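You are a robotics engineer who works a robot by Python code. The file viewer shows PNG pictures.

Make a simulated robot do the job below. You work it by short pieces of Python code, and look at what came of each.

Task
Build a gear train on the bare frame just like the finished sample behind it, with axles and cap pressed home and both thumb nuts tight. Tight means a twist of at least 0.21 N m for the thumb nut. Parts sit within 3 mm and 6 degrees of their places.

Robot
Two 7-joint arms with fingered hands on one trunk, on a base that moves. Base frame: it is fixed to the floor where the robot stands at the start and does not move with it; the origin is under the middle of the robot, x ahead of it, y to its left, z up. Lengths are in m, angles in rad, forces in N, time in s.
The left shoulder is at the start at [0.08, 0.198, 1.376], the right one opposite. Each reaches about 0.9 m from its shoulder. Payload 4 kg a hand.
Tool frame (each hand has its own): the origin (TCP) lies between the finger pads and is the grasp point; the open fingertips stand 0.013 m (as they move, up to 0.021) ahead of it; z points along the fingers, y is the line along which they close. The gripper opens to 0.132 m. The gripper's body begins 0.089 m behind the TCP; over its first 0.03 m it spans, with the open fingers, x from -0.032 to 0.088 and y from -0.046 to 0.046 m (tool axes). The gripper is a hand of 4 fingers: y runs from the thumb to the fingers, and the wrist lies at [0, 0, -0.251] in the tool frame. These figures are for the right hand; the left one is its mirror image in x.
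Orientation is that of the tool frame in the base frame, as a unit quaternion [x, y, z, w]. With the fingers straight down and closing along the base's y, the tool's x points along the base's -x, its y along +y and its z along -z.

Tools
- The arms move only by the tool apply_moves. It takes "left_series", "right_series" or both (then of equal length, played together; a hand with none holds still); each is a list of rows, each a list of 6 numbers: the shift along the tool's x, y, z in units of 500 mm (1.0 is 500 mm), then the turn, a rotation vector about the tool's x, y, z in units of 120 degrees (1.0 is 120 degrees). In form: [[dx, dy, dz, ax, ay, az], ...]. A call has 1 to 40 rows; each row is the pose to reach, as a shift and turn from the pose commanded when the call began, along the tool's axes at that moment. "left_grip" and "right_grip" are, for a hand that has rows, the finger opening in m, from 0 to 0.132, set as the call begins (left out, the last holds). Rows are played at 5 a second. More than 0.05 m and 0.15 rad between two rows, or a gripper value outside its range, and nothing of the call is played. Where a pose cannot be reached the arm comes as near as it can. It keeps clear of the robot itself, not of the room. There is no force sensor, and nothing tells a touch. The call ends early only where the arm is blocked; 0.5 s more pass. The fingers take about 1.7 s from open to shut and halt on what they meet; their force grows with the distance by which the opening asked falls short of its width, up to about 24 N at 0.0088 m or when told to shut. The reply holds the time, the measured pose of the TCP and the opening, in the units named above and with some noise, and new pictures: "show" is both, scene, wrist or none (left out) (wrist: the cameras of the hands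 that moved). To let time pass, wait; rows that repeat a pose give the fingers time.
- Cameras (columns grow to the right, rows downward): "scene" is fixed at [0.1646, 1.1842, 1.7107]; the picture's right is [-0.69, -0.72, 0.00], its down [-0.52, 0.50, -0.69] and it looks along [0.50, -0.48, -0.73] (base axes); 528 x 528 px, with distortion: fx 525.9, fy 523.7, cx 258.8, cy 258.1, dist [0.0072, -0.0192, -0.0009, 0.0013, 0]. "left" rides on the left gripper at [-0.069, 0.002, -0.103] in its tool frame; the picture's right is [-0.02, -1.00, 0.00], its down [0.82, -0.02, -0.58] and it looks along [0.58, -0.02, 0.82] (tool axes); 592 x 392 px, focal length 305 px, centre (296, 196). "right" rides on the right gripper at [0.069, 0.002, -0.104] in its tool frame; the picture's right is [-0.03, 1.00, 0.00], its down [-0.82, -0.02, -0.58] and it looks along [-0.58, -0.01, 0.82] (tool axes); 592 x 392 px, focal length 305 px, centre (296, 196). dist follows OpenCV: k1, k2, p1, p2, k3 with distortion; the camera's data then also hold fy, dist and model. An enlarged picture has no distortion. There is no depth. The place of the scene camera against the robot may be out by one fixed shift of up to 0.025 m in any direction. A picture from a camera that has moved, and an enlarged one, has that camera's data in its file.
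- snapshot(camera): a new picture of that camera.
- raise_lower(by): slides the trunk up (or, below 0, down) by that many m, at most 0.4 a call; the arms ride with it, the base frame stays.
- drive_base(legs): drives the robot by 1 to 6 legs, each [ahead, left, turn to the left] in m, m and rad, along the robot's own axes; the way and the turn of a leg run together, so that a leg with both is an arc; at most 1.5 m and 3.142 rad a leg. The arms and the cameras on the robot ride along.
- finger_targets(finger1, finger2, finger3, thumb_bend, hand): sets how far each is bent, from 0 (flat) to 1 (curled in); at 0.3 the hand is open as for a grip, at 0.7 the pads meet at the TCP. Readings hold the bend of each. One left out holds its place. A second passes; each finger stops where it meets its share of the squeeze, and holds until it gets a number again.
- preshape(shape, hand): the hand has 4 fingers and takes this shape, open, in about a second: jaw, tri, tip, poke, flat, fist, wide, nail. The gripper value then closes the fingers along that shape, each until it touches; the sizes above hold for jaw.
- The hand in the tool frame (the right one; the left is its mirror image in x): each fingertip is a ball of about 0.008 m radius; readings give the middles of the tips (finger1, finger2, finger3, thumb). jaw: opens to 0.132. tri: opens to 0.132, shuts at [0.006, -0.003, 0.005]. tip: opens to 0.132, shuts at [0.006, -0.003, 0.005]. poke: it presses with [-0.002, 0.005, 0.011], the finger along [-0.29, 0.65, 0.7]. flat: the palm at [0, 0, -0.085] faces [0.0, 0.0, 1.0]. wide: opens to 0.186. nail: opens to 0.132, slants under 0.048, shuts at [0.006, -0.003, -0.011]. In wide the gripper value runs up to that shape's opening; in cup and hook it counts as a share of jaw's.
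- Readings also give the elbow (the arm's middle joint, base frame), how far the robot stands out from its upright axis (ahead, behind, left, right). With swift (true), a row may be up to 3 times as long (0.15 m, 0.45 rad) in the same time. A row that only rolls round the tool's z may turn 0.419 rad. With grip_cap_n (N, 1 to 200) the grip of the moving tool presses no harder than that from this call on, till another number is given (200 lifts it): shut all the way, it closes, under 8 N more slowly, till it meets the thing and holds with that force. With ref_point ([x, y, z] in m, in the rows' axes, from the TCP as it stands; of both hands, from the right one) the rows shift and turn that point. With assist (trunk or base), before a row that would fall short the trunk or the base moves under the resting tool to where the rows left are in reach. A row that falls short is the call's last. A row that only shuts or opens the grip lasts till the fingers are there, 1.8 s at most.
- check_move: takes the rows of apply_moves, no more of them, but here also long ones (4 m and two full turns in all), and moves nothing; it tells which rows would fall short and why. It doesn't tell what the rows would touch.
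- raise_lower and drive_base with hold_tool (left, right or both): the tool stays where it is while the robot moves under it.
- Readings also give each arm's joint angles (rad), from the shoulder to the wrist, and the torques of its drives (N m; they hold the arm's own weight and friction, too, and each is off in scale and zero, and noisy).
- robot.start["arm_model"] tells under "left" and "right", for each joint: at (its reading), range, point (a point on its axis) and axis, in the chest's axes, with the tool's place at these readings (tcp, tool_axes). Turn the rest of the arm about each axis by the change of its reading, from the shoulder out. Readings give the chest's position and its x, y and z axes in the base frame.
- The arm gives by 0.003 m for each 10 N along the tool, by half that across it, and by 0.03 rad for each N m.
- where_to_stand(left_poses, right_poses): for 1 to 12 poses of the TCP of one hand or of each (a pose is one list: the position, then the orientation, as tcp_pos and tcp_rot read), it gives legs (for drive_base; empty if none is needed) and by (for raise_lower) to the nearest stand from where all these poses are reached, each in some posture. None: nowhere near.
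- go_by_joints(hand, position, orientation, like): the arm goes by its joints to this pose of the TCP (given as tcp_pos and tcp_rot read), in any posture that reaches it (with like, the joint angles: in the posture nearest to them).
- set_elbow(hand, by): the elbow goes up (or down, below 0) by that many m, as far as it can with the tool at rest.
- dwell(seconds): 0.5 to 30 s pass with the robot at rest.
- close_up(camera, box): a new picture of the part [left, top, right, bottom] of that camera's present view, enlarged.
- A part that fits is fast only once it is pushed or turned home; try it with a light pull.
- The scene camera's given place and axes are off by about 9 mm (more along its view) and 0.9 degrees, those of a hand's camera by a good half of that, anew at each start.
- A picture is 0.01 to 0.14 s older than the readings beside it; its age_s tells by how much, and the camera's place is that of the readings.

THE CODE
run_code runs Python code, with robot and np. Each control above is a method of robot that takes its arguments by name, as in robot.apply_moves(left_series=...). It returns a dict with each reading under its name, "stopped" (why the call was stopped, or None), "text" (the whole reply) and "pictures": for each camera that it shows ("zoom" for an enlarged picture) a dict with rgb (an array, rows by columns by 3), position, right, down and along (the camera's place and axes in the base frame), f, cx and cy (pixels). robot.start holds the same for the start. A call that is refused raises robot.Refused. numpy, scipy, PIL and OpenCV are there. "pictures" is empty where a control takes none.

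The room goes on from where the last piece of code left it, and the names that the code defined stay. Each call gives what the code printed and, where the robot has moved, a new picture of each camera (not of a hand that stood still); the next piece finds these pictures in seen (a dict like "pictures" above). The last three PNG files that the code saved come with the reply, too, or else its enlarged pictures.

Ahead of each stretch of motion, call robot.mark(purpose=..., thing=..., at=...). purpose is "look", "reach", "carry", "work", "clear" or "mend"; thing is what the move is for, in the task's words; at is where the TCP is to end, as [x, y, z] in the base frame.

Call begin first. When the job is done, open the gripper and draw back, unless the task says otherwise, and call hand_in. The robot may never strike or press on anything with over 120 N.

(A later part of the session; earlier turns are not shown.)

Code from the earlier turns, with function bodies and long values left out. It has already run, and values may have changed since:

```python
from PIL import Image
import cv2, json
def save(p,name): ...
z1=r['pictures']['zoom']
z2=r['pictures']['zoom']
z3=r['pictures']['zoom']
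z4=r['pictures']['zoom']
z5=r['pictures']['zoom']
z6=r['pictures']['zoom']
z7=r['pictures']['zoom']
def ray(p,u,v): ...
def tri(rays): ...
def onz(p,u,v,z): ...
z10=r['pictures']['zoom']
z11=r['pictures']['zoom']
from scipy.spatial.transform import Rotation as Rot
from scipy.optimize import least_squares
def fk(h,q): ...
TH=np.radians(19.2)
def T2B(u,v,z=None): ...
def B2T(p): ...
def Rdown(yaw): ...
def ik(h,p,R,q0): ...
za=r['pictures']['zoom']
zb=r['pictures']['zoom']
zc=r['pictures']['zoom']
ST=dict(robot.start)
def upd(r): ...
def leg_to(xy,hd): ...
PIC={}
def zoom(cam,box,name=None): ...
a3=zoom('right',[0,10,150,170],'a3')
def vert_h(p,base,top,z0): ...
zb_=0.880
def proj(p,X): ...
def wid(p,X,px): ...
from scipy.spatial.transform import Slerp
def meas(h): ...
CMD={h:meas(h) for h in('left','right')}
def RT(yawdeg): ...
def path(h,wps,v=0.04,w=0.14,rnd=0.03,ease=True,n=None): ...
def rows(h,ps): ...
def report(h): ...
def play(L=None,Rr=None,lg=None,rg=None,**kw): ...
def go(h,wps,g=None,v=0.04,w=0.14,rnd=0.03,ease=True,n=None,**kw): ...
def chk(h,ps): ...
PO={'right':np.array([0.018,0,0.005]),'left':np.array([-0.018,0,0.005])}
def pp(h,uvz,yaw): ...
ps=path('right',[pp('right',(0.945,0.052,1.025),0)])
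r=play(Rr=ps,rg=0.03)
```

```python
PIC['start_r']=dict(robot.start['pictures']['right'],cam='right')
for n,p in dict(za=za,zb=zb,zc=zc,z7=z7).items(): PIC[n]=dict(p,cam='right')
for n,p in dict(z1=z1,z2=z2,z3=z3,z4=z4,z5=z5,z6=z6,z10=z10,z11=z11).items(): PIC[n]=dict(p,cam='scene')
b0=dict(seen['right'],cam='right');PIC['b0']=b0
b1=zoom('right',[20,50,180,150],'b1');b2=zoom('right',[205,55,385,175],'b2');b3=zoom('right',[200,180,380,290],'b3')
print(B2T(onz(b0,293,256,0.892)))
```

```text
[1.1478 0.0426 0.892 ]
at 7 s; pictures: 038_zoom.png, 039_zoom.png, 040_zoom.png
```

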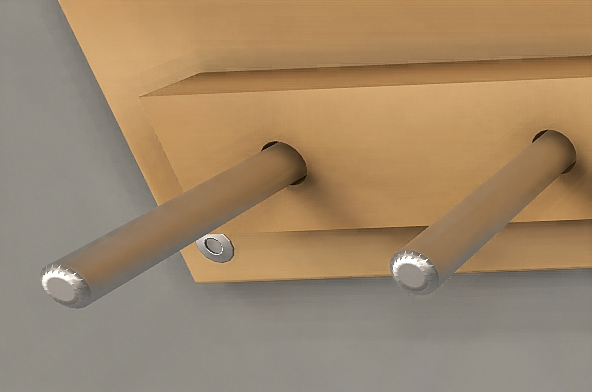

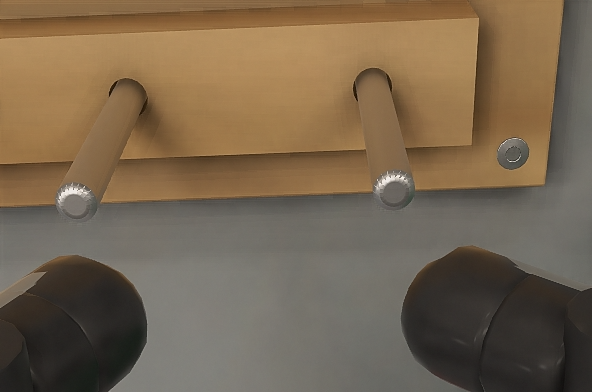

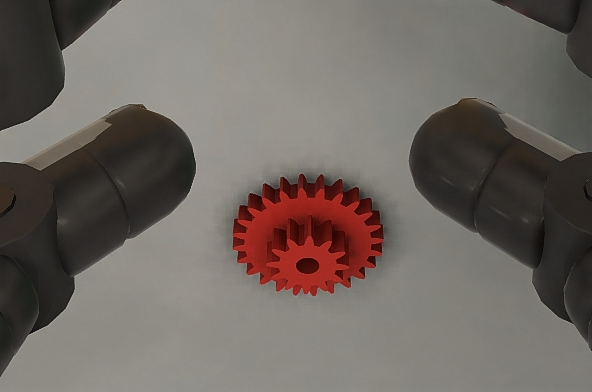

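```python
from scipy.ndimage import map_coordinates, gaussian_filter
def camR(p): 
    M=np.c_[p['right'],p['down'],p['along']];U,_,Vt=np.linalg.svd(M);return U@Vt
def mount(p,h,st=None):
    t,q=p['tool'][h];R=Rot.from_quat(q).as_matrix()
    return R.T@(p['position']-t),R.T@camR(p)
for n in ['a1','b1']:
    print(mount(PIC[n],'right'))
p=dict(robot.start['pictures']['right']);p['tool']={'right':(np.array(robot.start['right_tcp_pos']),robot.start['right_tcp_rot'])};print(mount(p,'right'))
def edge_pts(img,pts,nrm,L=8,sig=1.0,sign=0):
    im=gaussian_filter(img.astype(float),(sig,sig,0));s=np.arange(-L,L+.01,0.25);out=[];st=[]
    for c,n in zip(pts,nrm):
        xy=c[None]+s[:,None]*n[None]
        if xy[:,0].min()<0 or xy[:,1].min()<0 or xy[:,0].max()>img.shape[1]-1 or xy[:,1].max()>img.shape[0]-1:
            out.append(c);st.append(0);continue
        pr=np.array([map_coordinates(im[...,k],[xy[:,1]-.5,xy[:,0]-.5],order=1,mode='nearest') for k in range(3)])
        g=np.gradient(pr,axis=1)*4
        g=np.linalg.norm(g,axis=0) if sign==0 else np.maximum(sign*g.sum(0)/1.73,0)
        g=gaussian_filter(g,2);i=np.argmax(g*np.exp(-0.5*(s/(1.5*L))**2));out.append(xy[i]);st.append(g[i])
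    return np.array(out),np.array(st)
def fit_ball(p,c,r,a0,a1):
    c=np.array(c,float)
    for L in(10,5):
        a=np.radians(np.linspace(a0,a1,40));n=np.c_[np.cos(a),np.sin(a)]
        e,s=edge_pts(p['rgb'],c+r*n,n,L,sign=1)
        x=least_squares(lambda x:np.linalg.norm(e-x[:2],axis=1)-x[2],np.r_[c,r],loss='soft_l1').x;c=x[:2];r=x[2]
    return c,r,np.std(np.linalg.norm(e-c,axis=1))
print(fit_ball(b2,(466,316),65,130,255),fit_ball(b2,(82,322),65,-75,45),fit_ball(b3,(460,158),51,130,255),fit_ball(b3,(146,155),50,-65,45))
print(b2['f'],b3['f'])
```

```text
(array([ 0.0689,  0.0017, -0.1024]), array([[-0.0235, -0.8166, -0.5768],
       [ 0.9997, -0.0213, -0.0106],
       [-0.0036, -0.5769,  0.8168]]))
(array([ 0.0683,  0.0024, -0.104 ]), array([[-0.0245, -0.8154, -0.5784],
       [ 0.9997, -0.0206, -0.0135],
       [-0.0009, -0.5785,  0.8157]]))
(array([ 0.0684,  0.0023, -0.1032]), array([[-0.0265, -0.8162, -0.5772],
       [ 0.9996, -0.0209, -0.0162],
       [ 0.0011, -0.5774,  0.8164]]))
(array([467.6243, 317.6499]), np.float64(65.94937148994244), np.float64(0.40379352201786917)) (array([ 80.7427, 326.6191]), np.float64(66.3682136545944), np.float64(0.3608287965627536)) (array([464.678 , 159.9666]), np.float64(55.16955400824904), np.float64(0.2590633934232281)) (array([140.948 , 165.6407]), np.float64(54.58807380555929), np.float64(0.2755730121980051))
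997.0 1003.8
at 7 s; pictures: none, as the robot has not moved
```

```python
def orth(M):
    U,_,Vt=np.linalg.svd(M);return U@Vt
NOM={'right':(np.array([0.0687,0.0021,-0.1035]),orth(np.array([[-0.0250,-0.8160,-0.5775],[0.9997,-0.0210,-0.0135],[-0.001,-0.5776,0.8163]])))}
NOM['left']=(np.array([-0.0687,0.0021,-0.1035]),orth(np.array([[-0.0248,0.8159,0.5778],[-0.9997,-0.0203,-0.0143],[0.0,-0.5779,0.8161]])))
def stopkey(p): return (p['cam'],)+tuple(np.round(p['position'],5))+tuple(np.round(p['right'],4))
def tool_of(p):
    h=p['cam'];R=camR(p)@NOM[h][1].T;return p['position']-R@NOM[h][0],R
OBS=[];TIPS=[]
def ob(pic,**kw):
    for k,v in kw.items(): OBS.append((pic,k,np.array(v,float)))
ob('z2',BSfr=(489,218),BSfl=(391,412),BSbl=(39,297),A1=(97,179),A2=(129,138),A3=(160,99),A4=(189,62),BH6=(278,153),BH5=(259,183),BH1=(179,301))
ob('z10',BSfr=(516,172),Sa=(394,168),Sb=(277,229),XLb=(391,204),Ma=(226,417),Lb=(184,94),BH6=(96,42),BH5=(57,101))
ob('za',BSfr=(81,117),Sa=(251,223),Sb=(494,241),XLb=(545,169))
ob('zb',BSfl=(511,84),Ma=(392,333))
ob('zc',BSbr=(190,246),Lb=(265,57),BH6=(204,134),BH5=(311,106),A4=(324,370))
ob('a3',BSbl=(293,314),A1=(49,360),BH1=(116,91))
ob('b1',BSbr=(214,247),A3=(409,275),A4=(61,289))
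ob('b2',BSbl=(513,153),A1=(394,192),A2=(76,204))
ob('z1',SSfl=(215,489),SScap=(198,308));ob('a2',SSfl=(483,-1),SScap=(416,333))
ft=np.array(ST['right_fingertips'])
for pic,c,i in[('b2',(467.6,317.6),0),('b2',(80.7,326.6),3),('b3',(464.7,160),1),('b3',(140.9,165.6),2)]: TIPS.append((pic,ft[i],np.array(c)))
CAL={'right':np.zeros(6),'left':np.zeros(6),'scene':np.zeros(6)};PTS={};DPOSE={}
def cam_true(p,cal=None,dp=None):
    h=p['cam'];c=(cal or CAL)[h]
    if h=='scene': return p['position']+c[:3],camR(p)@Rot.from_rotvec(c[3:]).as_matrix()
    t,R=tool_of(p);d=(dp if dp is not None else DPOSE).get(stopkey(p),np.zeros(6))
    t=t+d[:3];R=Rot.from_rotvec(d[3:]).as_matrix()@R
    return t+R@(NOM[h][0]+c[:3]),R@NOM[h][1]@Rot.from_rotvec(c[3:]).as_matrix()
def fix(p):
    o,R=cam_true(p);return dict(p,position=o,right=R[:,0],down=R[:,1],along=R[:,2])
def pix(p,c): return np.array([p['cx']+p['f']*c[...,0]/c[...,2],p['cy']+p['f']*c[...,1]/c[...,2]]).T
EXTRA=[]
def BA(verbose=True,sp=0.0004,sr=0.0015):
    names=sorted({o[1] for o in OBS});stops=sorted({stopkey(PIC[o[0]]) for o in OBS if PIC[o[0]]['cam']!='scene'})
    for n in names:
        if n not in PTS:
            rs=[ray(fix(PIC[o[0]]),*o[2]) for o in OBS if o[1]==n]
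            PTS[n]=tri(rs)[0] if len({tuple(r[0].round(3)) for r in rs})>1 else rs[0][0]+rs[0][1]*(0.89-rs[0][0][2])/rs[0][1][2]
    x0=np.r_[CAL['right'],CAL['left'],CAL['scene'],np.concatenate([DPOSE.get(s,np.zeros(6)) for s in stops]),np.concatenate([PTS[n] for n in names])]
    pics=sorted({o[0] for o in OBS});P0={n:PTS[n].copy() for n in names}
    def un(x):
        k=18+6*len(stops)
        return dict(right=x[:6],left=x[6:12],scene=x[12:18]),{s:x[18+6*i:24+6*i] for i,s in enumerate(stops)},{n:x[k+3*i:k+3*i+3] for i,n in enumerate(names)}
    def res(x,parts=False):
        cal,dp,P=un(x);cs={};C={}
        for n in pics:
            k=stopkey(PIC[n])
            if k not in cs: cs[k]=cam_true(PIC[n],cal,dp)
            C[n]=cs[k]
        a=[(pix(PIC[n],(P[k]-C[n][0])@C[n][1])-uv)/1.2 for n,k,uv in OBS]
        b=[]
        for n,t,uv in TIPS:
            p=PIC[n];h=p['cam'];c=(t-NOM[h][0]-cal[h][:3])@(NOM[h][1]@Rot.from_rotvec(cal[h][3:]).as_matrix())
            b.append((pix(p,c)-uv)*c[2]/p['f']/0.0005)
        if parts: return a,b
        pr=[cal[h]/np.array([.005]*3+[.01]*3) for h in('left','right')]+[cal['scene']/np.array([.015]*3+[.016]*3)]+[d/np.array([sp]*3+[sr]*3) for d in dp.values()]+[(P[n]-P0[n])/0.3 for n in names]
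        return np.concatenate(a+b+pr+[np.atleast_1d(e(P)) for e in EXTRA])
    s=least_squares(res,x0,x_scale=0.001,loss='soft_l1',f_scale=2.0,max_nfev=30)
    cal,dp,P=un(s.x);CAL.update(cal);DPOSE.update(dp);PTS.update(P)
    sd=np.sqrt(np.diag(np.linalg.inv(s.jac.T@s.jac)));cs,ds,Ps=un(sd)
    if verbose:
        for h in cal:print(h,(cal[h]*1000).round(1),'+-',(cs[h]*1000).round(1))
        for k in dp:print('dpose',k[0],(dp[k]*1000).round(1))
        a,b=res(s.x,True)
        print('bad',[(o[0],o[1],(r*1.2).round(1)) for o,r in zip(OBS,a) if np.abs(r).max()>2],'tips',np.round(b,1).tolist())
        for n in names:print(n,B2T(P[n]),(Ps[n]*1000).round(1))
EXTRA=[lambda P:np.array([P[a][2]-P['BSfr'][2] for a in('BSfl','BSbl','BSbr')])/0.0003,lambda P:np.array([P[a][2]-P['A1'][2] for a in('A2','A3','A4')])/0.0003]
BA()
```

```text
right [ 4.1  1.8  3.6 -4.7  1.  -2.3] +- [0.8 0.5 1.2 3.  2.8 1.9]
left [ 0. -0. -0. -0.  0.  0.] +- [ 5.  5.  5. 10. 10. 10.]
scene [  1.3   3.7  -5.7 -14.6  -7.9 -14.6] +- [4.8 3.7 4.3 3.  3.9 2.4]
dpose right [ 0.  -0.   0.1  0.1 -0.4 -0.2]
dpose right [ 0.1  0.   0.  -0.4 -0.1  0.3]
dpose right [-0.  -0.  -0.1  0.1  0.1 -0.1]
bad [] tips [[0.9, 0.6], [-0.6, 0.5], [2.0, -1.1], [-1.6, -1.5]]
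A1 [0.9582 0.0713 0.9486] [1.  0.7 1.4]
A2 [0.9589 0.0111 0.9486] [1.  0.6 1.5]
A3 [ 0.9598 -0.0498  0.9486] [1.1 0.8 1.5]
A4 [ 0.9606 -0.1098  0.9486] [1.1 1.  1.4]
BH1 [0.8774 0.0901 0.878 ] [2.  2.6 3.6]
BH5 [ 0.8795 -0.0815  0.8766] [1.3 1.  1.6]
BH6 [ 0.8807 -0.1285  0.8763] [1.3 1.  1.6]
BSbl [0.9825 0.1118 0.8565] [1.1 0.9 1.5]
BSbr [ 0.9865 -0.1496  0.8564] [1.5 1.2 1.5]
BSfl [0.7022 0.1076 0.8564] [1.  1.4 1.5]
BSfr [ 0.7055 -0.1524  0.8564] [1.1 0.9 1.5]
Lb [ 0.8326 -0.0974  0.8859] [1.2 1.  1.6]
Ma [0.7533 0.0727 0.8761] [1.1 1.1 1.5]
SScap [1.0696 0.403  1.092 ] [1.6 1.1 1.5]
SSfl [1.0454 0.4389 1.0152] [1.4 1.2 1.7]
Sa [ 0.7476 -0.1181  0.8657] [1.2 0.9 1.6]
Sb [ 0.7763 -0.0577  0.8657] [1.1 1.  1.5]
XLb [ 0.7343 -0.052   0.8963] [1.  0.9 1.5]
at 7 s; pictures: none, as the robot has not moved
```

```python
def snap(cam,name=None):
    p=dict(robot.snapshot(camera=cam)['pictures'][cam],cam=cam)
    if name:PIC[name]=p
    return p
def best(h):
    p=snap(h);t,R=tool_of(p);t2,R2=meas(h)
    Rm=Rot.from_rotvec(0.4*Rot.from_matrix(R2@R.T).as_rotvec()).as_matrix()@R
    return (t+t2)/2,Rm
def rebase(h,k=0.7):
    t,R=best(h);p,Q=CMD[h]
    CMD[h]=(p+k*(t-p),Rot.from_rotvec(k*Rot.from_matrix(R@Q.T).as_rotvec()).as_matrix()@Q)
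rebase('right',0.9)
A=B2T(PTS['A1'])
robot.mark(purpose='reach',thing='first axle',at=pp('right',(A[0],A[1],0.937),0)[0].tolist())
r=go('right',[pp('right',(A[0],A[1],0.975),0),pp('right',(A[0],A[1],0.937),0)],g=0.022,v=0.025);print(r['right_fingertips'])
c1=zoom('right',[210,70,370,190],'c1')
```

```text
right T [0.9775 0.0719 0.9412] err mm [ 1.4  0.6 -0.8] rot [0.004 0.001 0.004] w 0.0216 bend [0.63, 0.63, 0.64, 0.64] q [0.052, 0.785, 0.227, 0.607, 2.496, 1.974, 0.86]
[[0.0182, 0.0193, 0.0049], [-0.0179, 0.0193, 0.0047], [-0.0187, -0.0191, 0.0046], [0.0179, -0.0192, 0.0048]]
at 9 s; pictures: scene, right, 043_zoom.png
```

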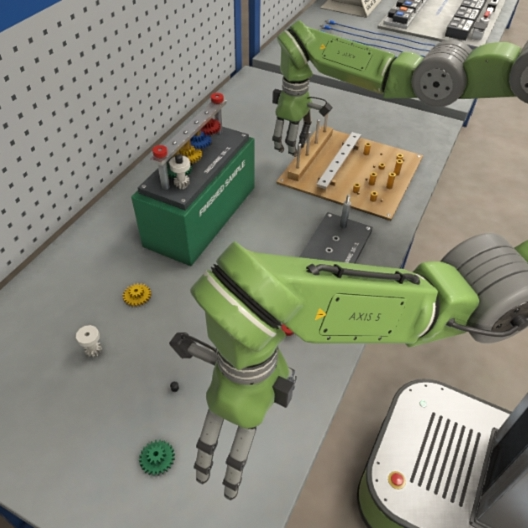

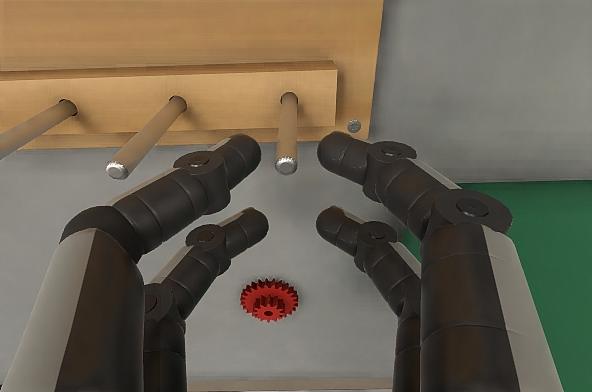

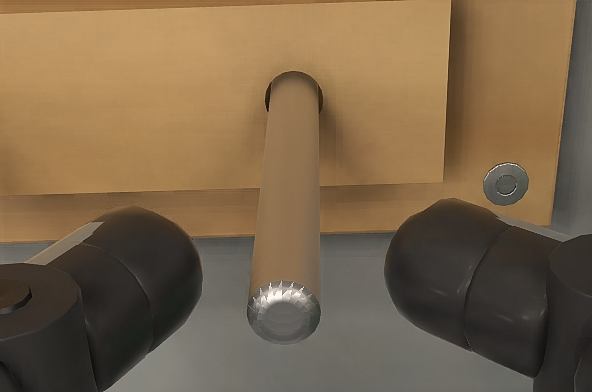

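```python
c2=zoom('right',[200,190,380,330],'c2');c3=zoom('right',[40,85,200,190],'c3')
f1=fit_ball(c1,(449,262),64,130,255);f2=fit_ball(c1,(140,270),64,-75,45);print(f1,f2)
ft=np.array(ST['right_fingertips'])
TIPS+= [('c1',ft[0],f1[0]),('c1',ft[3],f2[0])]
ob('c1',A1=(284,318),BSbl=(506,184))
def intool(h,X):
    t,R=best(h);return R.T@(X-t)
print(intool('right',PTS['A1']))
```

```text
(array([451.2607, 269.7467]), np.float64(66.52231896760479), np.float64(0.49990504013678755)) (array([135.5316, 277.1919]), np.float64(66.71005203205685), np.float64(0.47491120073452037))
[ 0.0189 -0.0006 -0.0069]
at 9 s; pictures: 045_zoom.png, 046_zoom.png
```

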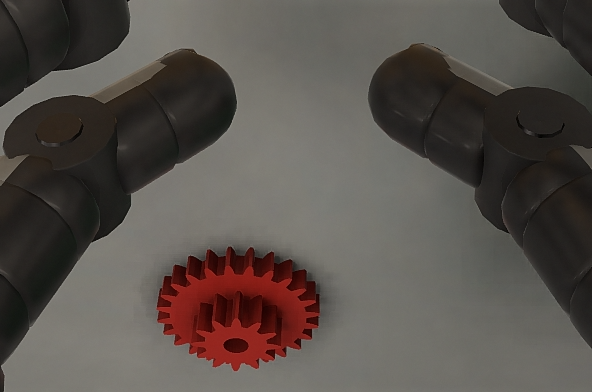

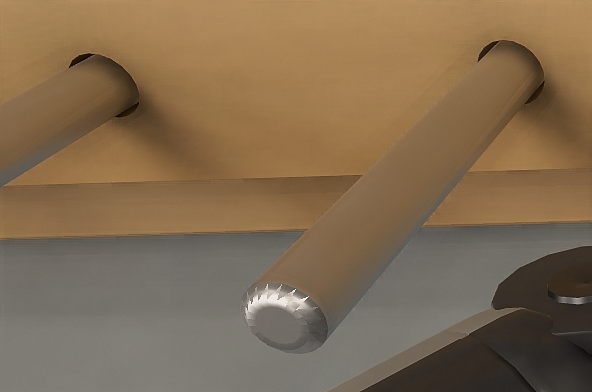

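```python
f3=fit_ball(c2,(418,100),52,130,255);f4=fit_ball(c2,(186,105),52,-65,45);print(f3,f4)
TIPS+= [('c2',ft[1],f3[0]),('c2',ft[2],f4[0])]
ob('c2',RED=(236,346));ob('b3',RED=(308,266));ob('c3',A2=(279,324))
BA()
print(intool('right',PTS['A1']))
```

```text
(array([415.6108,  96.5073]), np.float64(47.07849753260908), np.float64(0.24349942651153422)) (array([189.3631, 101.5127]), np.float64(47.071894706294486), np.float64(0.21416655540740173))
right [ 5.5  2.   1.7 -4.9  0.2 -2.1] +- [0.6 0.4 0.8 2.2 2.2 1.7]
left [ 0. -0. -0. -0. -0. -0.] +- [ 5.  5.  5. 10. 10. 10.]
scene [  0.7   2.6  -4.9 -14.   -7.7 -14.2] +- [4.6 3.6 4.2 2.9 3.8 2.3]
dpose right [ 0.   0.   0.1  0.5 -0.6 -0. ]
dpose right [ 0.1 -0.1  0.1 -0.7 -0.2  0.1]
dpose right [-0.2 -0.1  0.   0.   0.2 -0.2]
dpose right [ 0.1  0.1 -0.3  0.1  0.1  0.1]
bad [] tips [[-0.1, 1.3], [0.2, 1.2], [1.1, -1.5], [-1.0, -1.9], [0.6, 0.2], [-0.7, 0.7], [1.0, -0.8], [-1.4, 0.2]]
A1 [0.9564 0.0715 0.9511] [0.7 0.4 1. ]
A2 [0.9571 0.0112 0.9512] [0.8 0.4 1. ]
A3 [ 0.958  -0.0495  0.9511] [0.8 0.6 1.1]
A4 [ 0.9588 -0.1094  0.9511] [0.9 0.7 1. ]
BH1 [0.8758 0.0905 0.8807] [1.8 2.5 3.5]
BH5 [ 0.8778 -0.0812  0.8791] [1.  0.8 1.2]
BH6 [ 0.879  -0.1281  0.8789] [1.1 0.8 1.2]
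BSbl [0.9808 0.1118 0.859 ] [0.8 0.6 1.1]
BSbr [ 0.9846 -0.1492  0.859 ] [1.1 0.9 1.1]
BSfl [0.7008 0.1076 0.859 ] [0.8 1.2 1.2]
BSfr [ 0.704  -0.1519  0.859 ] [0.9 0.7 1.1]
Lb [ 0.831  -0.0971  0.8885] [1.  0.8 1.2]
Ma [0.7518 0.0729 0.8785] [0.8 0.9 1.2]
RED [1.1654 0.0446 0.8711] [3.1 1.1 2.7]
SScap [1.0676 0.4028 1.0942] [1.4 1.  1.2]
SSfl [1.0436 0.4385 1.0175] [1.2 1.  1.4]
Sa [ 0.7461 -0.1176  0.8682] [0.9 0.7 1.2]
Sb [ 0.7748 -0.0574  0.8682] [0.9 0.8 1.2]
XLb [ 0.7328 -0.0516  0.8988] [0.8 0.7 1.2]
[ 0.0206 -0.0004 -0.0094]
at 9 s; pictures: none, as the robot has not moved
```

```python
def shift(h,du=0,dv=0,dz=0):
    p,R=CMD[h];return (p+T2B(du,dv,dz),R)
r=go('right',[shift('right',-0.002,0.0004,0)],n=1)
r=play(Rr=[CMD['right']],rg=0.0);print(r['right_fingertips'])
d1=zoom('right',[210,70,370,190],'d1')
```

```text
right T [0.9761 0.0724 0.9423] err mm [2.  0.7 0.3] rot [ 0.003 -0.004  0.002] w 0.0216 bend [0.63, 0.63, 0.64, 0.64] q [0.052, 0.764, 0.244, 0.623, 2.489, 1.99, 0.853]
right T [0.9763 0.0724 0.9419] err mm [ 2.1  0.7 -0.1] rot [ 0.002 -0.002  0.007] w 0.0008 bend [0.69, 0.71, 0.71, 0.69] q [0.052, 0.766, 0.243, 0.621, 2.489, 1.988, 0.853]
[[0.0186, 0.0098, 0.0049], [-0.0178, 0.0056, 0.0051], [-0.0181, -0.0051, 0.0055], [0.0175, -0.0084, 0.0058]]
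at 11 s; pictures: scene, right, 051_zoom.png
```

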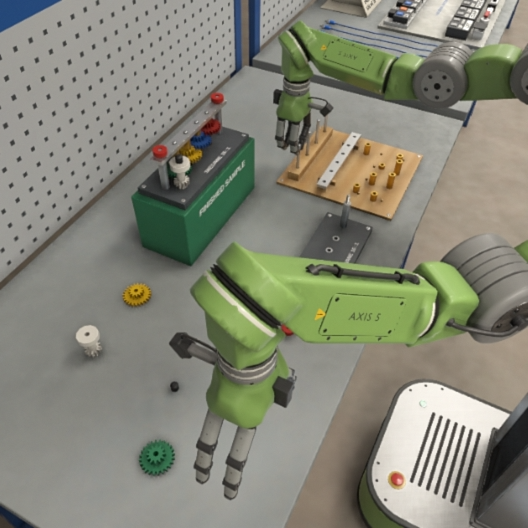

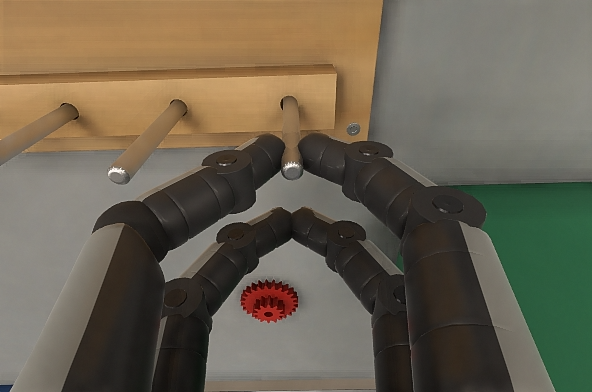

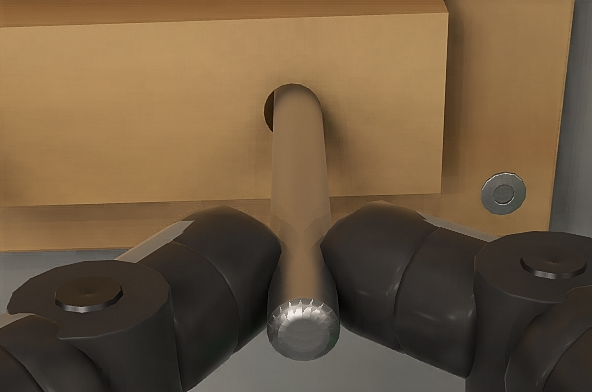

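```python
def camtool(h):
    c=CAL[h];return NOM[h][0]+c[:3],NOM[h][1]@Rot.from_rotvec(c[3:]).as_matrix()
def toolray(p,u,v):
    o,R=camtool(p['cam']);d=R@np.array([(u-p['cx'])/p['f'],(v-p['cy'])/p['f'],1]);return o,d/np.linalg.norm(d)
def ontoolx(p,u,v,x):
    o,d=toolray(p,u,v);return o+d*(x-o[0])/d[0]
d0=snap('right','d0')
for nm,p,pts in[('shut',d0,[(370,149),(227,159),(448,204)]),('0.03',b0,[(402,151),(187,162),(482,209)]),('open',PIC['start_r'],[(508,158),(63,166),(540,223)])]:
    for x in(0.026,0.029):
        print(nm,x,[ontoolx(p,*q,x).round(4).tolist() for q in pts])
for nm,p,pts in[('shut',d0,[(349,230),(235,232),(175,298)]),('0.03',b0,[(385,235),(198,238),(138,305)])]:
    for x in(-0.01,-0.007):
        print(nm,x,[ontoolx(p,*q,x).round(4).tolist() for q in pts])
s1=zoom('scene',[255,70,345,170])
sc=fix(PIC['z3'])
for n,(u,v) in dict(h1=(213,297),h2=(237,255),h3=(260,214),h4=(283,175),postL=(184,347),postR=(309,135),pin=(238,346)).items(): print(n,B2T(onz(sc,u,v,0.863)))
```

```text
shut 0.026 [[0.026, 0.0283, -0.0076], [0.026, -0.0198, -0.0126], [0.026, 0.042, -0.0392]]
shut 0.029 [[0.029, 0.0268, -0.0135], [0.029, -0.0184, -0.0182], [0.029, 0.0397, -0.0431]]
0.03 0.026 [[0.026, 0.0386, -0.0096], [0.026, -0.0327, -0.0141], [0.026, 0.0496, -0.0415]]
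0.03 0.029 [[0.029, 0.0364, -0.0153], [0.029, -0.0304, -0.0196], [0.029, 0.0467, -0.0453]]
open 0.026 [[0.026, 0.0704, -0.0158], [0.026, -0.0731, -0.0151], [0.026, 0.0603, -0.0472]]
open 0.029 [[0.029, 0.0663, -0.0212], [0.029, -0.0683, -0.0205], [0.029, 0.0568, -0.0506]]
shut -0.01 [[-0.01, 0.0238, -0.0086], [-0.01, -0.0229, -0.0086], [-0.01, -0.0374, -0.0401]]
shut -0.007 [[-0.007, 0.0231, -0.0119], [-0.007, -0.0219, -0.0119], [-0.007, -0.0359, -0.0423]]
0.03 -0.01 [[-0.01, 0.0376, -0.0119], [-0.01, -0.0373, -0.0118], [-0.01, -0.0486, -0.0425]]
0.03 -0.007 [[-0.007, 0.0364, -0.0151], [-0.007, -0.0358, -0.015], [-0.007, -0.0467, -0.0446]]
h1 [0.778  0.3674 0.863 ]
h2 [0.7787 0.3265 0.863 ]
h3 [0.7797 0.2849 0.863 ]
h4 [0.78   0.2432 0.863 ]
postL [0.7774 0.414  0.863 ]
postR [0.7789 0.1978 0.863 ]
pin [0.7477 0.3973 0.863 ]
at 11 s; pictures: 054_zoom.png
```

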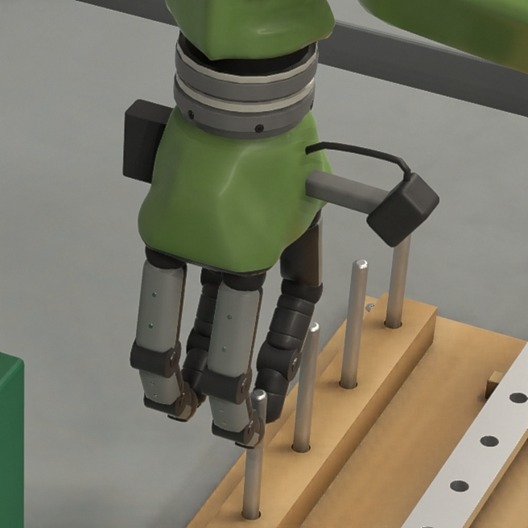

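```python
rebase('right',0.8)
robot.mark(purpose='carry',thing='first axle',at=pp('right',(0.778,0.3674,0.93),-25)[0].tolist())
ps=path('right',[shift('right',0,0,0.028)],v=0.012,ease=False)
c0=CMD['right'];CMD['right']=ps[-1]
ps+=path('right',[shift('right',-0.005,0.005,0.03),pp('right',(0.785,0.35,1.0),-25),pp('right',(0.778,0.3674,0.97),-25)],v=0.04);CMD['right']=c0
print(len(ps));r=play(Rr=ps);print(r['right_fingertips'])
```

```text
15
right T [0.793  0.36   0.9764] err mm [-1.3  0.2  1.4] rot [ 0.002 -0.002  0.003] w 0.0 bend [0.69, 0.71, 0.71, 0.7] q [-0.565, 0.202, 0.616, 1.148, 2.098, 2.574, 1.522]
[[0.0186, 0.0098, 0.0049], [-0.0183, 0.0047, 0.0043], [-0.0182, -0.0064, 0.0044], [0.0175, -0.0084, 0.0058]]
at 14 s; pictures: scene, right
```

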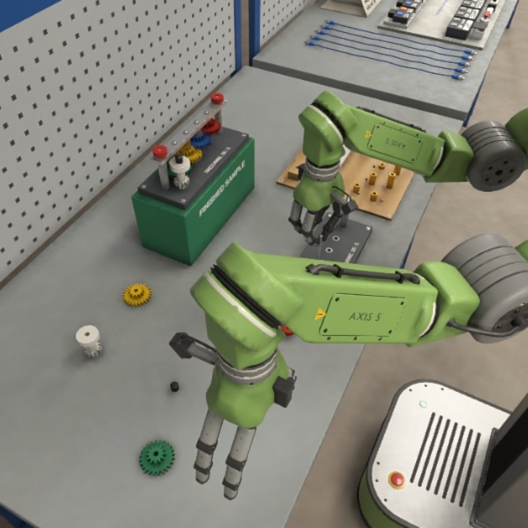

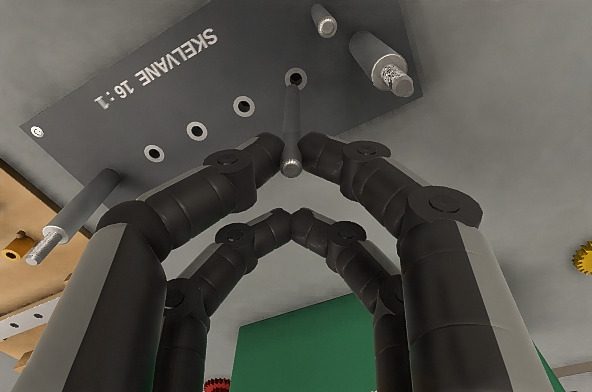

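```python
e0=snap('right','e0')
e1=zoom('right',[210,55,400,185],'e1');e2=zoom('right',[120,85,270,180],'e2');e3=zoom('right',[290,0,440,110],'e3')
```

```text
at 14 s; pictures: 059_zoom.png, 060_zoom.png, 061_zoom.png
```

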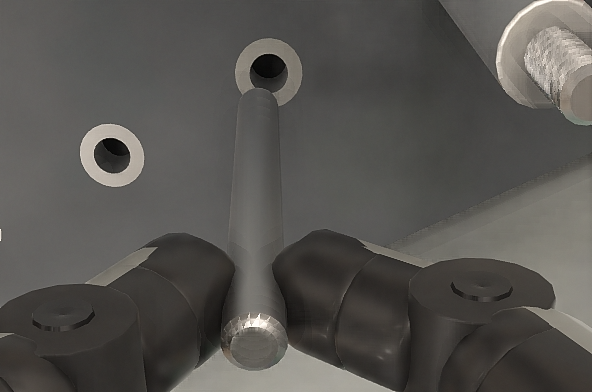

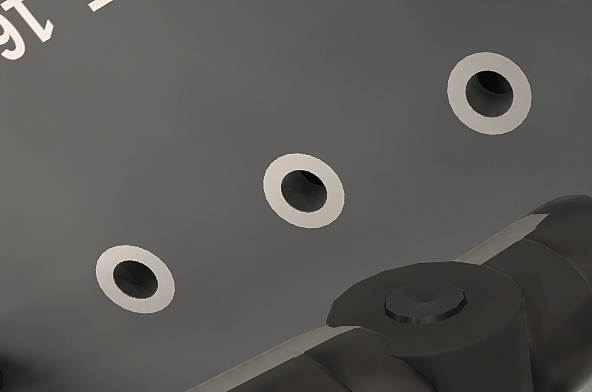

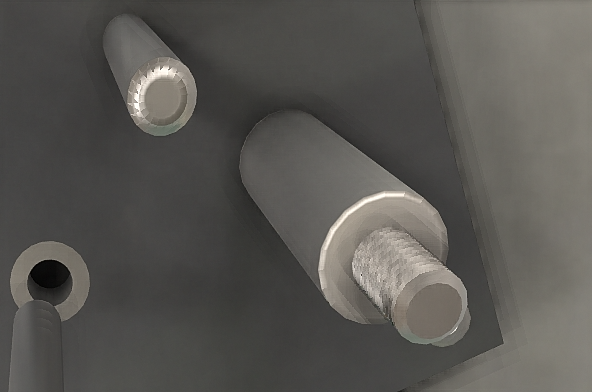

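```python
e4=zoom('right',[0,110,200,280],'e4');e5=zoom('right',[255,58,335,112],'e5');e6=zoom('right',[520,220,592,290],'e6')
```

```text
at 14 s; pictures: 062_zoom.png, 063_zoom.png, 064_zoom.png
```

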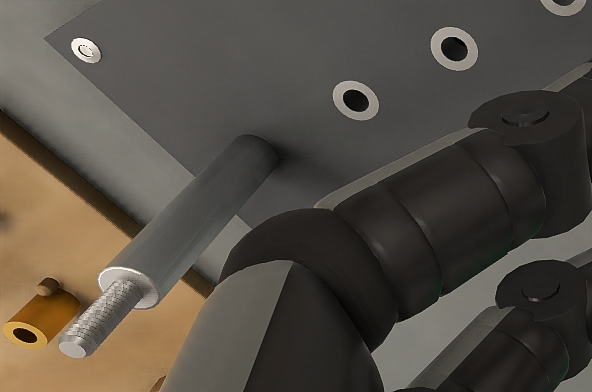

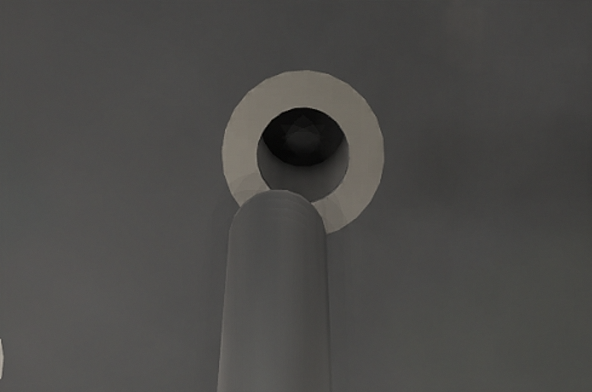

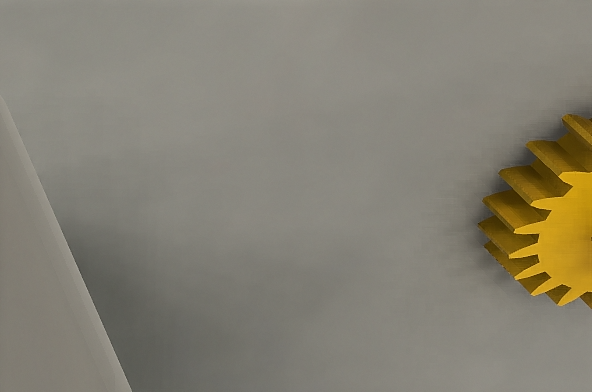

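```python
def circ(C,r,a): return np.array(C)+r*np.c_[np.cos(a),np.sin(a),0*a]
def fit_circ(p,uv,z,r,arc=None,sign=0,Ls=(10,4),fixr=False,show=None,sig=1.0):
    q=fix(p);C=onz(q,*uv,z);a=np.linspace(0,2*np.pi,72,endpoint=False)
    for L in Ls:
        pts=proj(q,circ(C,r,a));n=proj(q,circ(C,r,a+0.01))-pts;n=np.c_[n[:,1],-n[:,0]];n/=np.linalg.norm(n,axis=1)[:,None]
        c=proj(q,C)[0];n*=np.sign(((pts-c)*n).sum(1))[:,None]
        if arc is not None:
            ang=np.degrees(np.arctan2(*(pts-c).T[::-1]));m=np.zeros(len(a),bool)
            for a0,a1 in arc: m|=((ang-a0)%360)<=((a1-a0)%360)
            pts,n=pts[m],n[m]
        e,s=edge_pts(p['rgb'],pts,n,L,sig=sig,sign=sign);m=s>0.25*np.median(s);e=e[m]
        W=np.array([onz(q,*k,z) for k in e])[:,:2]
        f=lambda x:(np.linalg.norm(W-x[:2],axis=1)-(r if fixr else x[2]))*1e4
        sol=least_squares(f,np.r_[C[:2],r],loss='cauchy',f_scale=1.0,x_scale=1e-3);x=sol.x;C=np.r_[x[:2],z];r=r if fixr else x[2]
    if show is not None:
        for k in e: cv2.circle(show,(int(k[0]),int(k[1])),1,(255,0,255),-1)
    return proj(q,C)[0],r,C,np.median(np.abs(sol.fun))/10
for pic,n,uv,arc in[('e5','h1',(303,152),[(150,50)]),('e2','h2',(490,93),None),('e2','h3',(304,190),None),('e2','h4',(135,279),None)]:
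    o=fit_circ(PIC[pic],uv,0.863,0.0078,arc,sign=-1);i=fit_circ(PIC[pic],uv,0.863,0.0044,arc,sign=1);print(n,o,i[1],B2T(o[2]));ob(pic,**{n:o[0]})
for n,uv in dict(h1=(213,297),h2=(237,255),h3=(260,214),h4=(283,175)).items():
    o=fit_circ(PIC['z3'],uv,0.863,0.0078,None,sign=-1,Ls=(3,2));print(n,o);ob('z3',**{n:o[0]})
ob('z3',pinT=(250,269),studL=(195,248.5),studR=(325,35),FSfr=(388,142),BSfl=(456,98))
ob('e3',pinT=(163,100),studL=(436,312));ob('e4',studR=(72,350),FSfr=(86,50),Mb=(24,334));ob('z10',Mb=(112,362),studR=(58,429))
EXTRA.append(lambda P:np.array([P[a][2]-P['h1'][2] for a in('h2','h3','h4')]+[P['studL'][2]-P['studR'][2]])/0.0002)
BA()
```

```text
h1 (array([303.1454, 156.0446]), np.float64(0.007625530139273283), array([0.6148, 0.6048, 0.863 ]), np.float64(0.021810657778869712)) 0.0043503644197650645 [0.7796 0.369  0.863 ]
h2 (array([489.5184,  94.2813]), np.float64(0.007640505401846423), array([0.6292, 0.5655, 0.863 ]), np.float64(0.010169820291059447)) 0.004320824156399741 [0.7801 0.3271 0.863 ]
h3 (array([304.0478, 191.5348]), np.float64(0.007649238629602442), array([0.6435, 0.526 , 0.863 ]), np.float64(0.0032578650680683933)) 0.004311760353150179 [0.7807 0.2851 0.863 ]
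h4 (array([135.5088, 279.9807]), np.float64(0.00765874045169332), array([0.6579, 0.4865, 0.863 ]), np.float64(0.010382393893145717)) 0.004310866477405458 [0.7813 0.2431 0.863 ]
h1 (array([213.0991, 297.2677]), np.float64(0.007556038891222589), array([0.6137, 0.6029, 0.863 ]), np.float64(0.013125992556535343))
h2 (array([237.4803, 254.9611]), np.float64(0.007567407129211292), array([0.6278, 0.5642, 0.863 ]), np.float64(0.009111110440837913))
h3 (array([260.8805, 214.5224]), np.float64(0.007577169204606172), array([0.6419, 0.5254, 0.863 ]), np.float64(0.004963742932647883))
h4 (array([283.2965, 175.7389]), np.float64(0.007563883898964385), array([0.656 , 0.4866, 0.863 ]), np.float64(0.0012597632781771902))
right [ 5.6  1.9  1.4 -4.2  0.6 -0.6] +- [0.6 0.3 0.8 2.1 2.1 1.5]
left [-0. -0.  0.  0. -0. -0.] +- [ 5.  5.  5. 10. 10. 10.]
scene [  7.7   3.7  -6.4 -14.9  -3.1 -13.6] +- [2.7 2.3 3.1 2.2 2.3 1.8]
dpose right [ 0.2  0.1  0.1  0.8 -0.5 -0. ]
dpose right [-0.2  0.1 -0.2  0.6  0.2  0.1]
dpose right [ 0.2 -0.1  0.3 -0.9 -0.8  0. ]
dpose right [-0.2 -0.2  0.1 -0.4  0.1 -0.3]
dpose right [ 0.1  0.1 -0.2  0.1  0.1  0.1]
bad [] tips [[-0.2, 1.3], [0.3, 1.3], [1.1, -1.6], [-0.8, -1.8], [0.5, 0.3], [-0.6, 0.8], [1.0, -0.9], [-1.2, 0.3]]
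A1 [0.9562 0.0714 0.9514] [0.7 0.4 1. ]
A2 [0.9568 0.0112 0.9515] [0.7 0.4 1. ]
A3 [ 0.9576 -0.0495  0.9514] [0.8 0.6 1. ]
A4 [ 0.9583 -0.1094  0.9514] [0.9 0.7 1. ]
BH1 [0.8753 0.0917 0.8825] [1.7 2.4 3.3]
BH5 [ 0.8773 -0.0811  0.8797] [1.  0.8 1.2]
BH6 [ 0.8783 -0.128   0.8795] [1.  0.8 1.2]
BSbl [0.9805 0.1118 0.8597] [0.7 0.5 1. ]
BSbr [ 0.9839 -0.1489  0.8596] [1.1 0.9 1.1]
BSfl [0.701  0.1079 0.8596] [0.8 1.  1. ]
BSfr [ 0.7037 -0.1515  0.8596] [0.9 0.7 1. ]
FSfr [0.7273 0.1821 0.8679] [1.9 4.4 4.8]
Lb [ 0.8306 -0.0969  0.889 ] [1.  0.8 1.1]
Ma [0.752  0.0731 0.8792] [0.8 0.8 1. ]
Mb [0.7994 0.0653 0.8812] [2.6 3.9 3.6]
RED [1.1653 0.0444 0.8711] [3.1 1.1 2.6]
SScap [1.0678 0.4025 1.0946] [1.2 0.8 1.1]
SSfl [1.0436 0.4382 1.0182] [1.1 0.9 1.2]
Sa [ 0.7458 -0.1174  0.8689] [0.9 0.7 1.2]
Sb [ 0.7746 -0.0572  0.8689] [0.9 0.7 1.1]
XLb [ 0.7327 -0.0514  0.8993] [0.8 0.7 1.1]
h1 [0.7782 0.37   0.8672] [0.8 0.5 1.8]
h2 [0.7787 0.3289 0.8672] [0.9 0.6 1.8]
h3 [0.7792 0.2878 0.8672] [1.  0.8 1.8]
h4 [0.7797 0.2467 0.8672] [1.  1.  1.8]
pinT [0.7488 0.3987 0.9387] [0.7 0.5 1.7]
studL [0.7774 0.4167 0.9593] [0.8 0.6 1.4]
studR [0.7799 0.2011 0.9593] [1.  1.2 1.4]
at 14 s; pictures: none, as the robot has not moved
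```

```python
def toolcam(p):
    o,R=camtool(p['cam']);return dict(p,position=o,right=R[:,0],down=R[:,1],along=R[:,2])
def basis(d):
    a=np.cross(d,[0,1,0]);a/=np.linalg.norm(a);return a,np.cross(d,a)
def rays_of(q,e):
    D=np.c_[(e[:,0]-q['cx'])/q['f'],(e[:,1]-q['cy'])/q['f'],np.ones(len(e))]@np.array([q['right'],q['down'],q['along']]);return D/np.linalg.norm(D,axis=1)[:,None]
def side_edges(q,A,B,r,s0,s1,L,n=25,sig=1.5):
    d=(B-A)/np.linalg.norm(B-A);out=[]
    for sg in(1,-1):
        X=A+np.linspace(s0,s1,n)[:,None]*(B-A);w=X-q['position'];wp=w-np.outer(w@d,d);dist=np.linalg.norm(wp,axis=1)[:,None];wp/=dist
        m=np.cross(d,wp)*sg;k=r/dist;S=X+r*(m*np.sqrt(1-k**2)-wp*k)
        pts=proj(q,S);t=pts[-1]-pts[0];t/=np.linalg.norm(t);nn=np.array([t[1],-t[0]])
        e,s=edge_pts(q['rgb'],pts,np.tile(nn,(n,1)),L,sig=sig);out.append(e[s>0])
    return np.vstack(out)
def rim_edges(q,C,d,r,near,span,L,n=25,sig=1.5):
    w=q['position']-C;w-=d*(w@d);w/=np.linalg.norm(w);w*=1 if near else -1;m=np.cross(d,w)
    a=np.radians(np.linspace(-span,span,n));f=lambda a:proj(q,C+r*(np.outer(np.cos(a),w)+np.outer(np.sin(a),m)))
    pts=f(a);t=f(a+.01)-pts;t/=np.linalg.norm(t,axis=1)[:,None]
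    e,s=edge_pts(q['rgb'],pts,np.c_[t[:,1],-t[:,0]],L,sig=sig);return e[s>0]
def r_side(q,e,A,B,r):
    D=rays_of(q,e);d=(B-A)/np.linalg.norm(B-A);n=np.cross(D,d);n/=np.linalg.norm(n,axis=1)[:,None]
    return np.abs(n@(A-q['position']))-r
def r_rim(q,e,C,d,r):
    D=rays_of(q,e);X=q['position']+D*(((C-q['position'])@d)/(D@d))[:,None];return np.linalg.norm(X-C,axis=1)-r
def draw(q,es,name,scale=1):
    im=np.ascontiguousarray(q['rgb']).copy()
    for e in es:
        for k in e: cv2.circle(im,(int(k[0]),int(k[1])),1,(255,0,255),-1)
    Image.fromarray(im).save(name)
def onpl(q,u,v,z):
    o,d=ray(q,u,v);return o+d*(z-o[2])/d[2]
def fit_axle(pt,pb,uvT,uvB,r=0.0039,zT=-0.008,Lc=None,side=(0.42,0.97)):
    qt,qb=toolcam(pt),toolcam(pb);A=onpl(qt,*uvT,zT);B=onpl(qb,*uvB,zT+0.089)
    for L in(10,5,4):
        d=(B-A)/np.linalg.norm(B-A)
        es=side_edges(qt,A,B,r,side[0],side[1],L*0.6);eb=side_edges(qb,A,B,r,0.6,0.98,L);rb=rim_edges(qb,B,d,r,True,70,L);rt=rim_edges(qt,A,d,r,False,80,L*0.6)
        def f(x):
            A,B=x[:3],x[3:6];d=(B-A)/np.linalg.norm(B-A);P=A+d*(0.005-A[2])/d[2]
            return np.r_[np.r_[r_side(qt,es,A,B,r),r_side(qb,eb,A,B,r),r_rim(qb,rb,B,d,r),r_rim(qt,rt,A,d,r)]/0.0001,(A[2]-zT)/0.0003,0 if Lc is None else (np.linalg.norm(B-A)-Lc)/0.0001]
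        s=least_squares(f,np.r_[A,B],loss='cauchy',x_scale=1e-3);A,B=s.x[:3],s.x[3:]
    draw(qt,[es,rt],'ft.png');draw(qb,[eb,rb],'fb.png')
    return A,B,np.linalg.norm(B-A),np.median(np.abs(s.fun))
for r_ in(0.0038,0.0039,0.004): print(r_,fit_axle(e1,e5,(255,341),(279,238),r=r_))
t,R=tool_of(e0);d=DPOSE[stopkey(e0)];print('hole in tool',(Rot.from_rotvec(d[3:]).as_matrix()@R).T@(PTS['h1']-t-d[:3]))
```

```text
0.0038 (array([ 0.0219,  0.0012, -0.0126]), array([0.0229, 0.001 , 0.0709]), np.float64(0.08342324584339153), np.float64(0.18435940072453713))
0.0039 (array([ 0.0202,  0.0011, -0.0097]), array([0.0217, 0.0009, 0.0751]), np.float64(0.0847648564469384), np.float64(0.17227552233636723))
0.004 (array([ 0.0192,  0.0011, -0.008 ]), array([0.0202, 0.0008, 0.0801]), np.float64(0.08812931203123128), np.float64(0.15773918887795021))
hole in tool [0.019  0.0029 0.1097]
at 14 s; pictures: ft.png, fb.png
```

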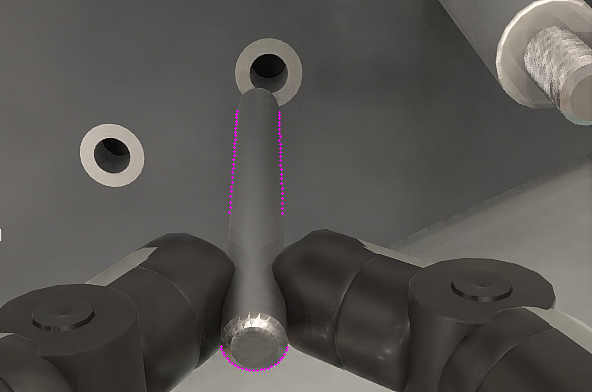

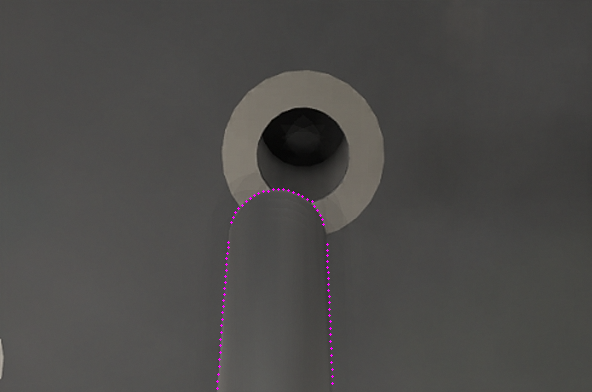

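```python
def truepose(p):
    t,R=tool_of(p);d=DPOSE.get(stopkey(p),np.zeros(6));return t+d[:3],Rot.from_rotvec(d[3:]).as_matrix()@R
def plumb(R,A,B):
    d=R@(B-A);d/=np.linalg.norm(d);c=np.cross(d,[0,0,-1.]);n=np.linalg.norm(c)
    return Rot.from_rotvec(c/n*np.arcsin(n) if n>1e-9 else np.zeros(3)).as_matrix()
def aim(h,tp,A,B,X,tilt=1.0,spin=0):
    # pose to command so that point B (tool) comes to X (world), axis A->B plumb; tp = true pose now
    t,R=tp;dR=Rot.from_rotvec(tilt*Rot.from_matrix(plumb(R,A,B)).as_rotvec()).as_matrix();dR=Rot.from_euler('z',spin).as_matrix()@dR
    t2=X-dR@R@B
    return CMD[h][0]+(t2-t),dR@CMD[h][1]
AX=(np.array([0.0192,0.0011,-0.008]),np.array([0.0202,0.0008,0.0801]))
w=aim('right',truepose(e0),*AX,PTS['h1']+[0,0,0.0055]);print(B2T(w[0])-B2T(CMD['right'][0]))
r=go('right',[w],v=0.012)
e7=zoom('right',[245,55,345,121],'e7');e8=zoom('right',[210,55,400,185],'e8')
```

```text
[ 0.0012  0.0013 -0.0239]
right T [0.7943 0.3609 0.9512] err mm [-1.3 -0.2  0.1] rot [0.004 0.005 0.003] w 0.0 bend [0.69, 0.71, 0.71, 0.7] q [-0.565, 0.223, 0.517, 1.178, 2.19, 2.457, 1.613]
at 15 s; pictures: scene, right, 066_zoom.png, 067_zoom.png
```

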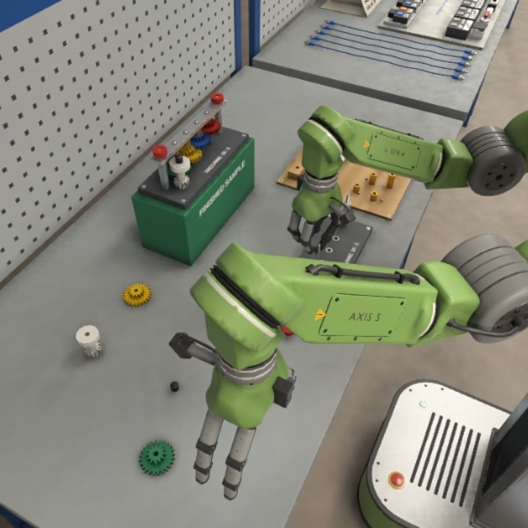

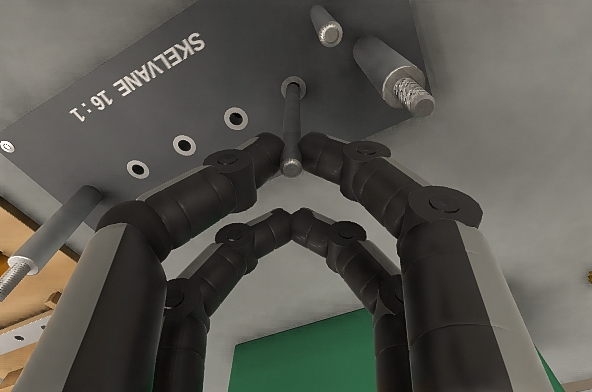

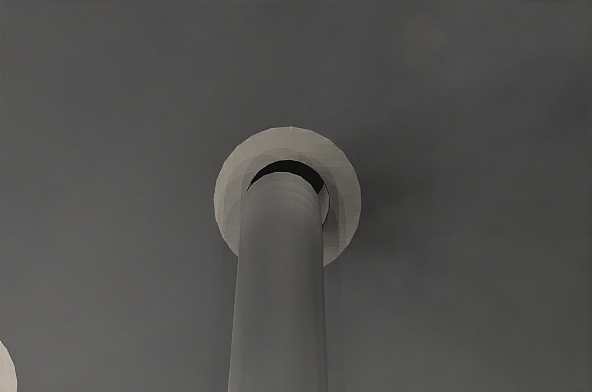

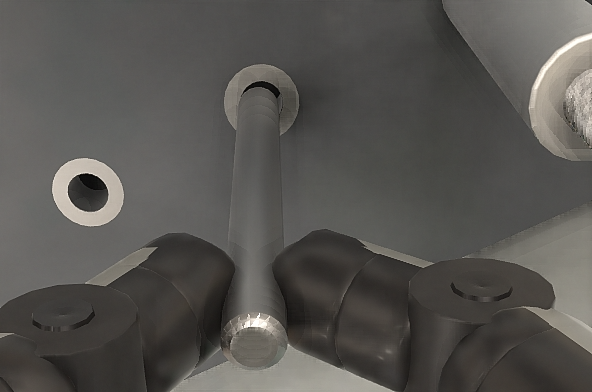

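```python
e9=zoom('right',[110,90,270,196],'e9');e10=zoom('right',[295,5,455,125],'e10')
def guess(p,X): return proj(fix(p),X)[0]
zb0=PTS['h1'][2]
o=fit_circ(e7,guess(e7,PTS['h1']),zb0,0.0075,[(140,40)],sign=-1);print(o);ob('e7',h1=o[0])
for n in('h2','h3','h4'):
    o=fit_circ(e9,guess(e9,PTS[n]),zb0,0.0075,sign=-1);print(o);ob('e9',**{n:o[0]})
BA(False);print(CAL['right'],[B2T(PTS[n]) for n in('h1','h2','h3','h4')])
A_,B_,L_,_=fit_axle(e8,e7,(255,341),(281,213),r=0.004);print(A_,B_,L_)
t,R=truepose(e7);print('B-hole (T, mm)',(B2T(t+R@B_)-B2T(PTS['h1']))*1000,'A-hole',(B2T(t+R@A_)-B2T(PTS['h1']))*1000)
```

```text
(array([288.7287, 213.0834]), np.float64(0.007214019729812198), array([0.6116, 0.6052, 0.8672]), np.float64(0.15938891979087616))
(array([466.3251, 107.3171]), np.float64(0.007476211133112499), array([0.6246, 0.5666, 0.8672]), np.float64(0.01677733251618553))
(array([275.7358, 205.9438]), np.float64(0.00748162518765054), array([0.6385, 0.528 , 0.8672]), np.float64(0.02351293467442537))
(array([103.9594, 294.8015]), np.float64(0.007483200350757034), array([0.6524, 0.4894, 0.8672]), np.float64(0.020155011179832667))
[ 0.0055  0.0018  0.0016 -0.0045  0.0013 -0.002 ] [array([0.7777, 0.37  , 0.8665]), array([0.7779, 0.3289, 0.8665]), array([0.7785, 0.2877, 0.8665]), array([0.7791, 0.2465, 0.8665])]
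[ 0.0193  0.0011 -0.008 ] [0.0204 0.0009 0.0796] 0.08761698364163277
B-hole (T, mm) [-1.6966  0.0722  5.5999] A-hole [-1.2055 -0.4073 93.2142]
at 15 s; pictures: ft.png, fb.png
```

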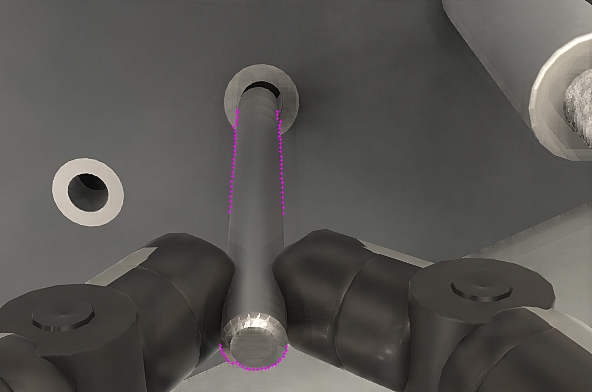

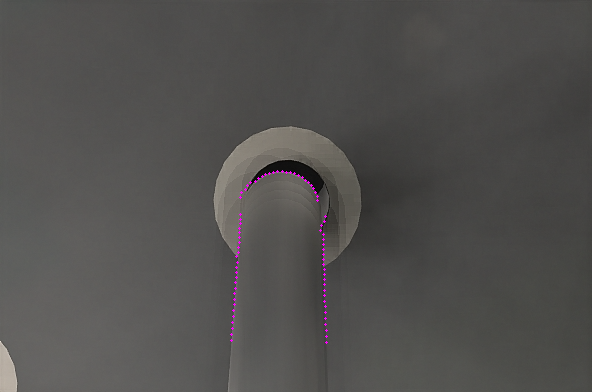

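```python
OBS[:]=[o for o in OBS if not(o[0]=='e7' and o[1]=='h1')]
o=fit_circ(e7,(288,201),zb0,0.0075,[(140,40)],sign=-1,Ls=(6,3));print(o);ob('e7',h1=o[0])
BA(False);print(CAL['right'],[B2T(PTS[n]) for n in('h1','h2','h3','h4')],DPOSE[stopkey(e7)])
t,R=truepose(e7);print('B-hole (T, mm)',(B2T(t+R@B_)-B2T(PTS['h1']))*1000,'A-hole',(B2T(t+R@A_)-B2T(PTS['h1']))*1000)
print(B2T(tool_of(e7)[0]),B2T(meas('right')[0]),B2T(t))
```

```text
(array([287.6313, 203.3941]), np.float64(0.00747689238703626), array([0.6117, 0.6052, 0.8672]), np.float64(0.023160719287740418))
[ 0.0055  0.0019  0.0016 -0.0043  0.0012 -0.0019] [array([0.7772, 0.3702, 0.8667]), array([0.7778, 0.329 , 0.8667]), array([0.7783, 0.2879, 0.8667]), array([0.7789, 0.2467, 0.8667])] [ 0.0013  0.0001  0.0002  0.     -0.0008  0.0006]
B-hole (T, mm) [-0.8542 -0.2603  5.3158] A-hole [-0.3687 -0.7756 92.9299]
[0.7927 0.3607 0.9516] [0.7943 0.3609 0.9512] [0.794  0.3604 0.9517]
at 15 s; pictures: none, as the robot has not moved
```

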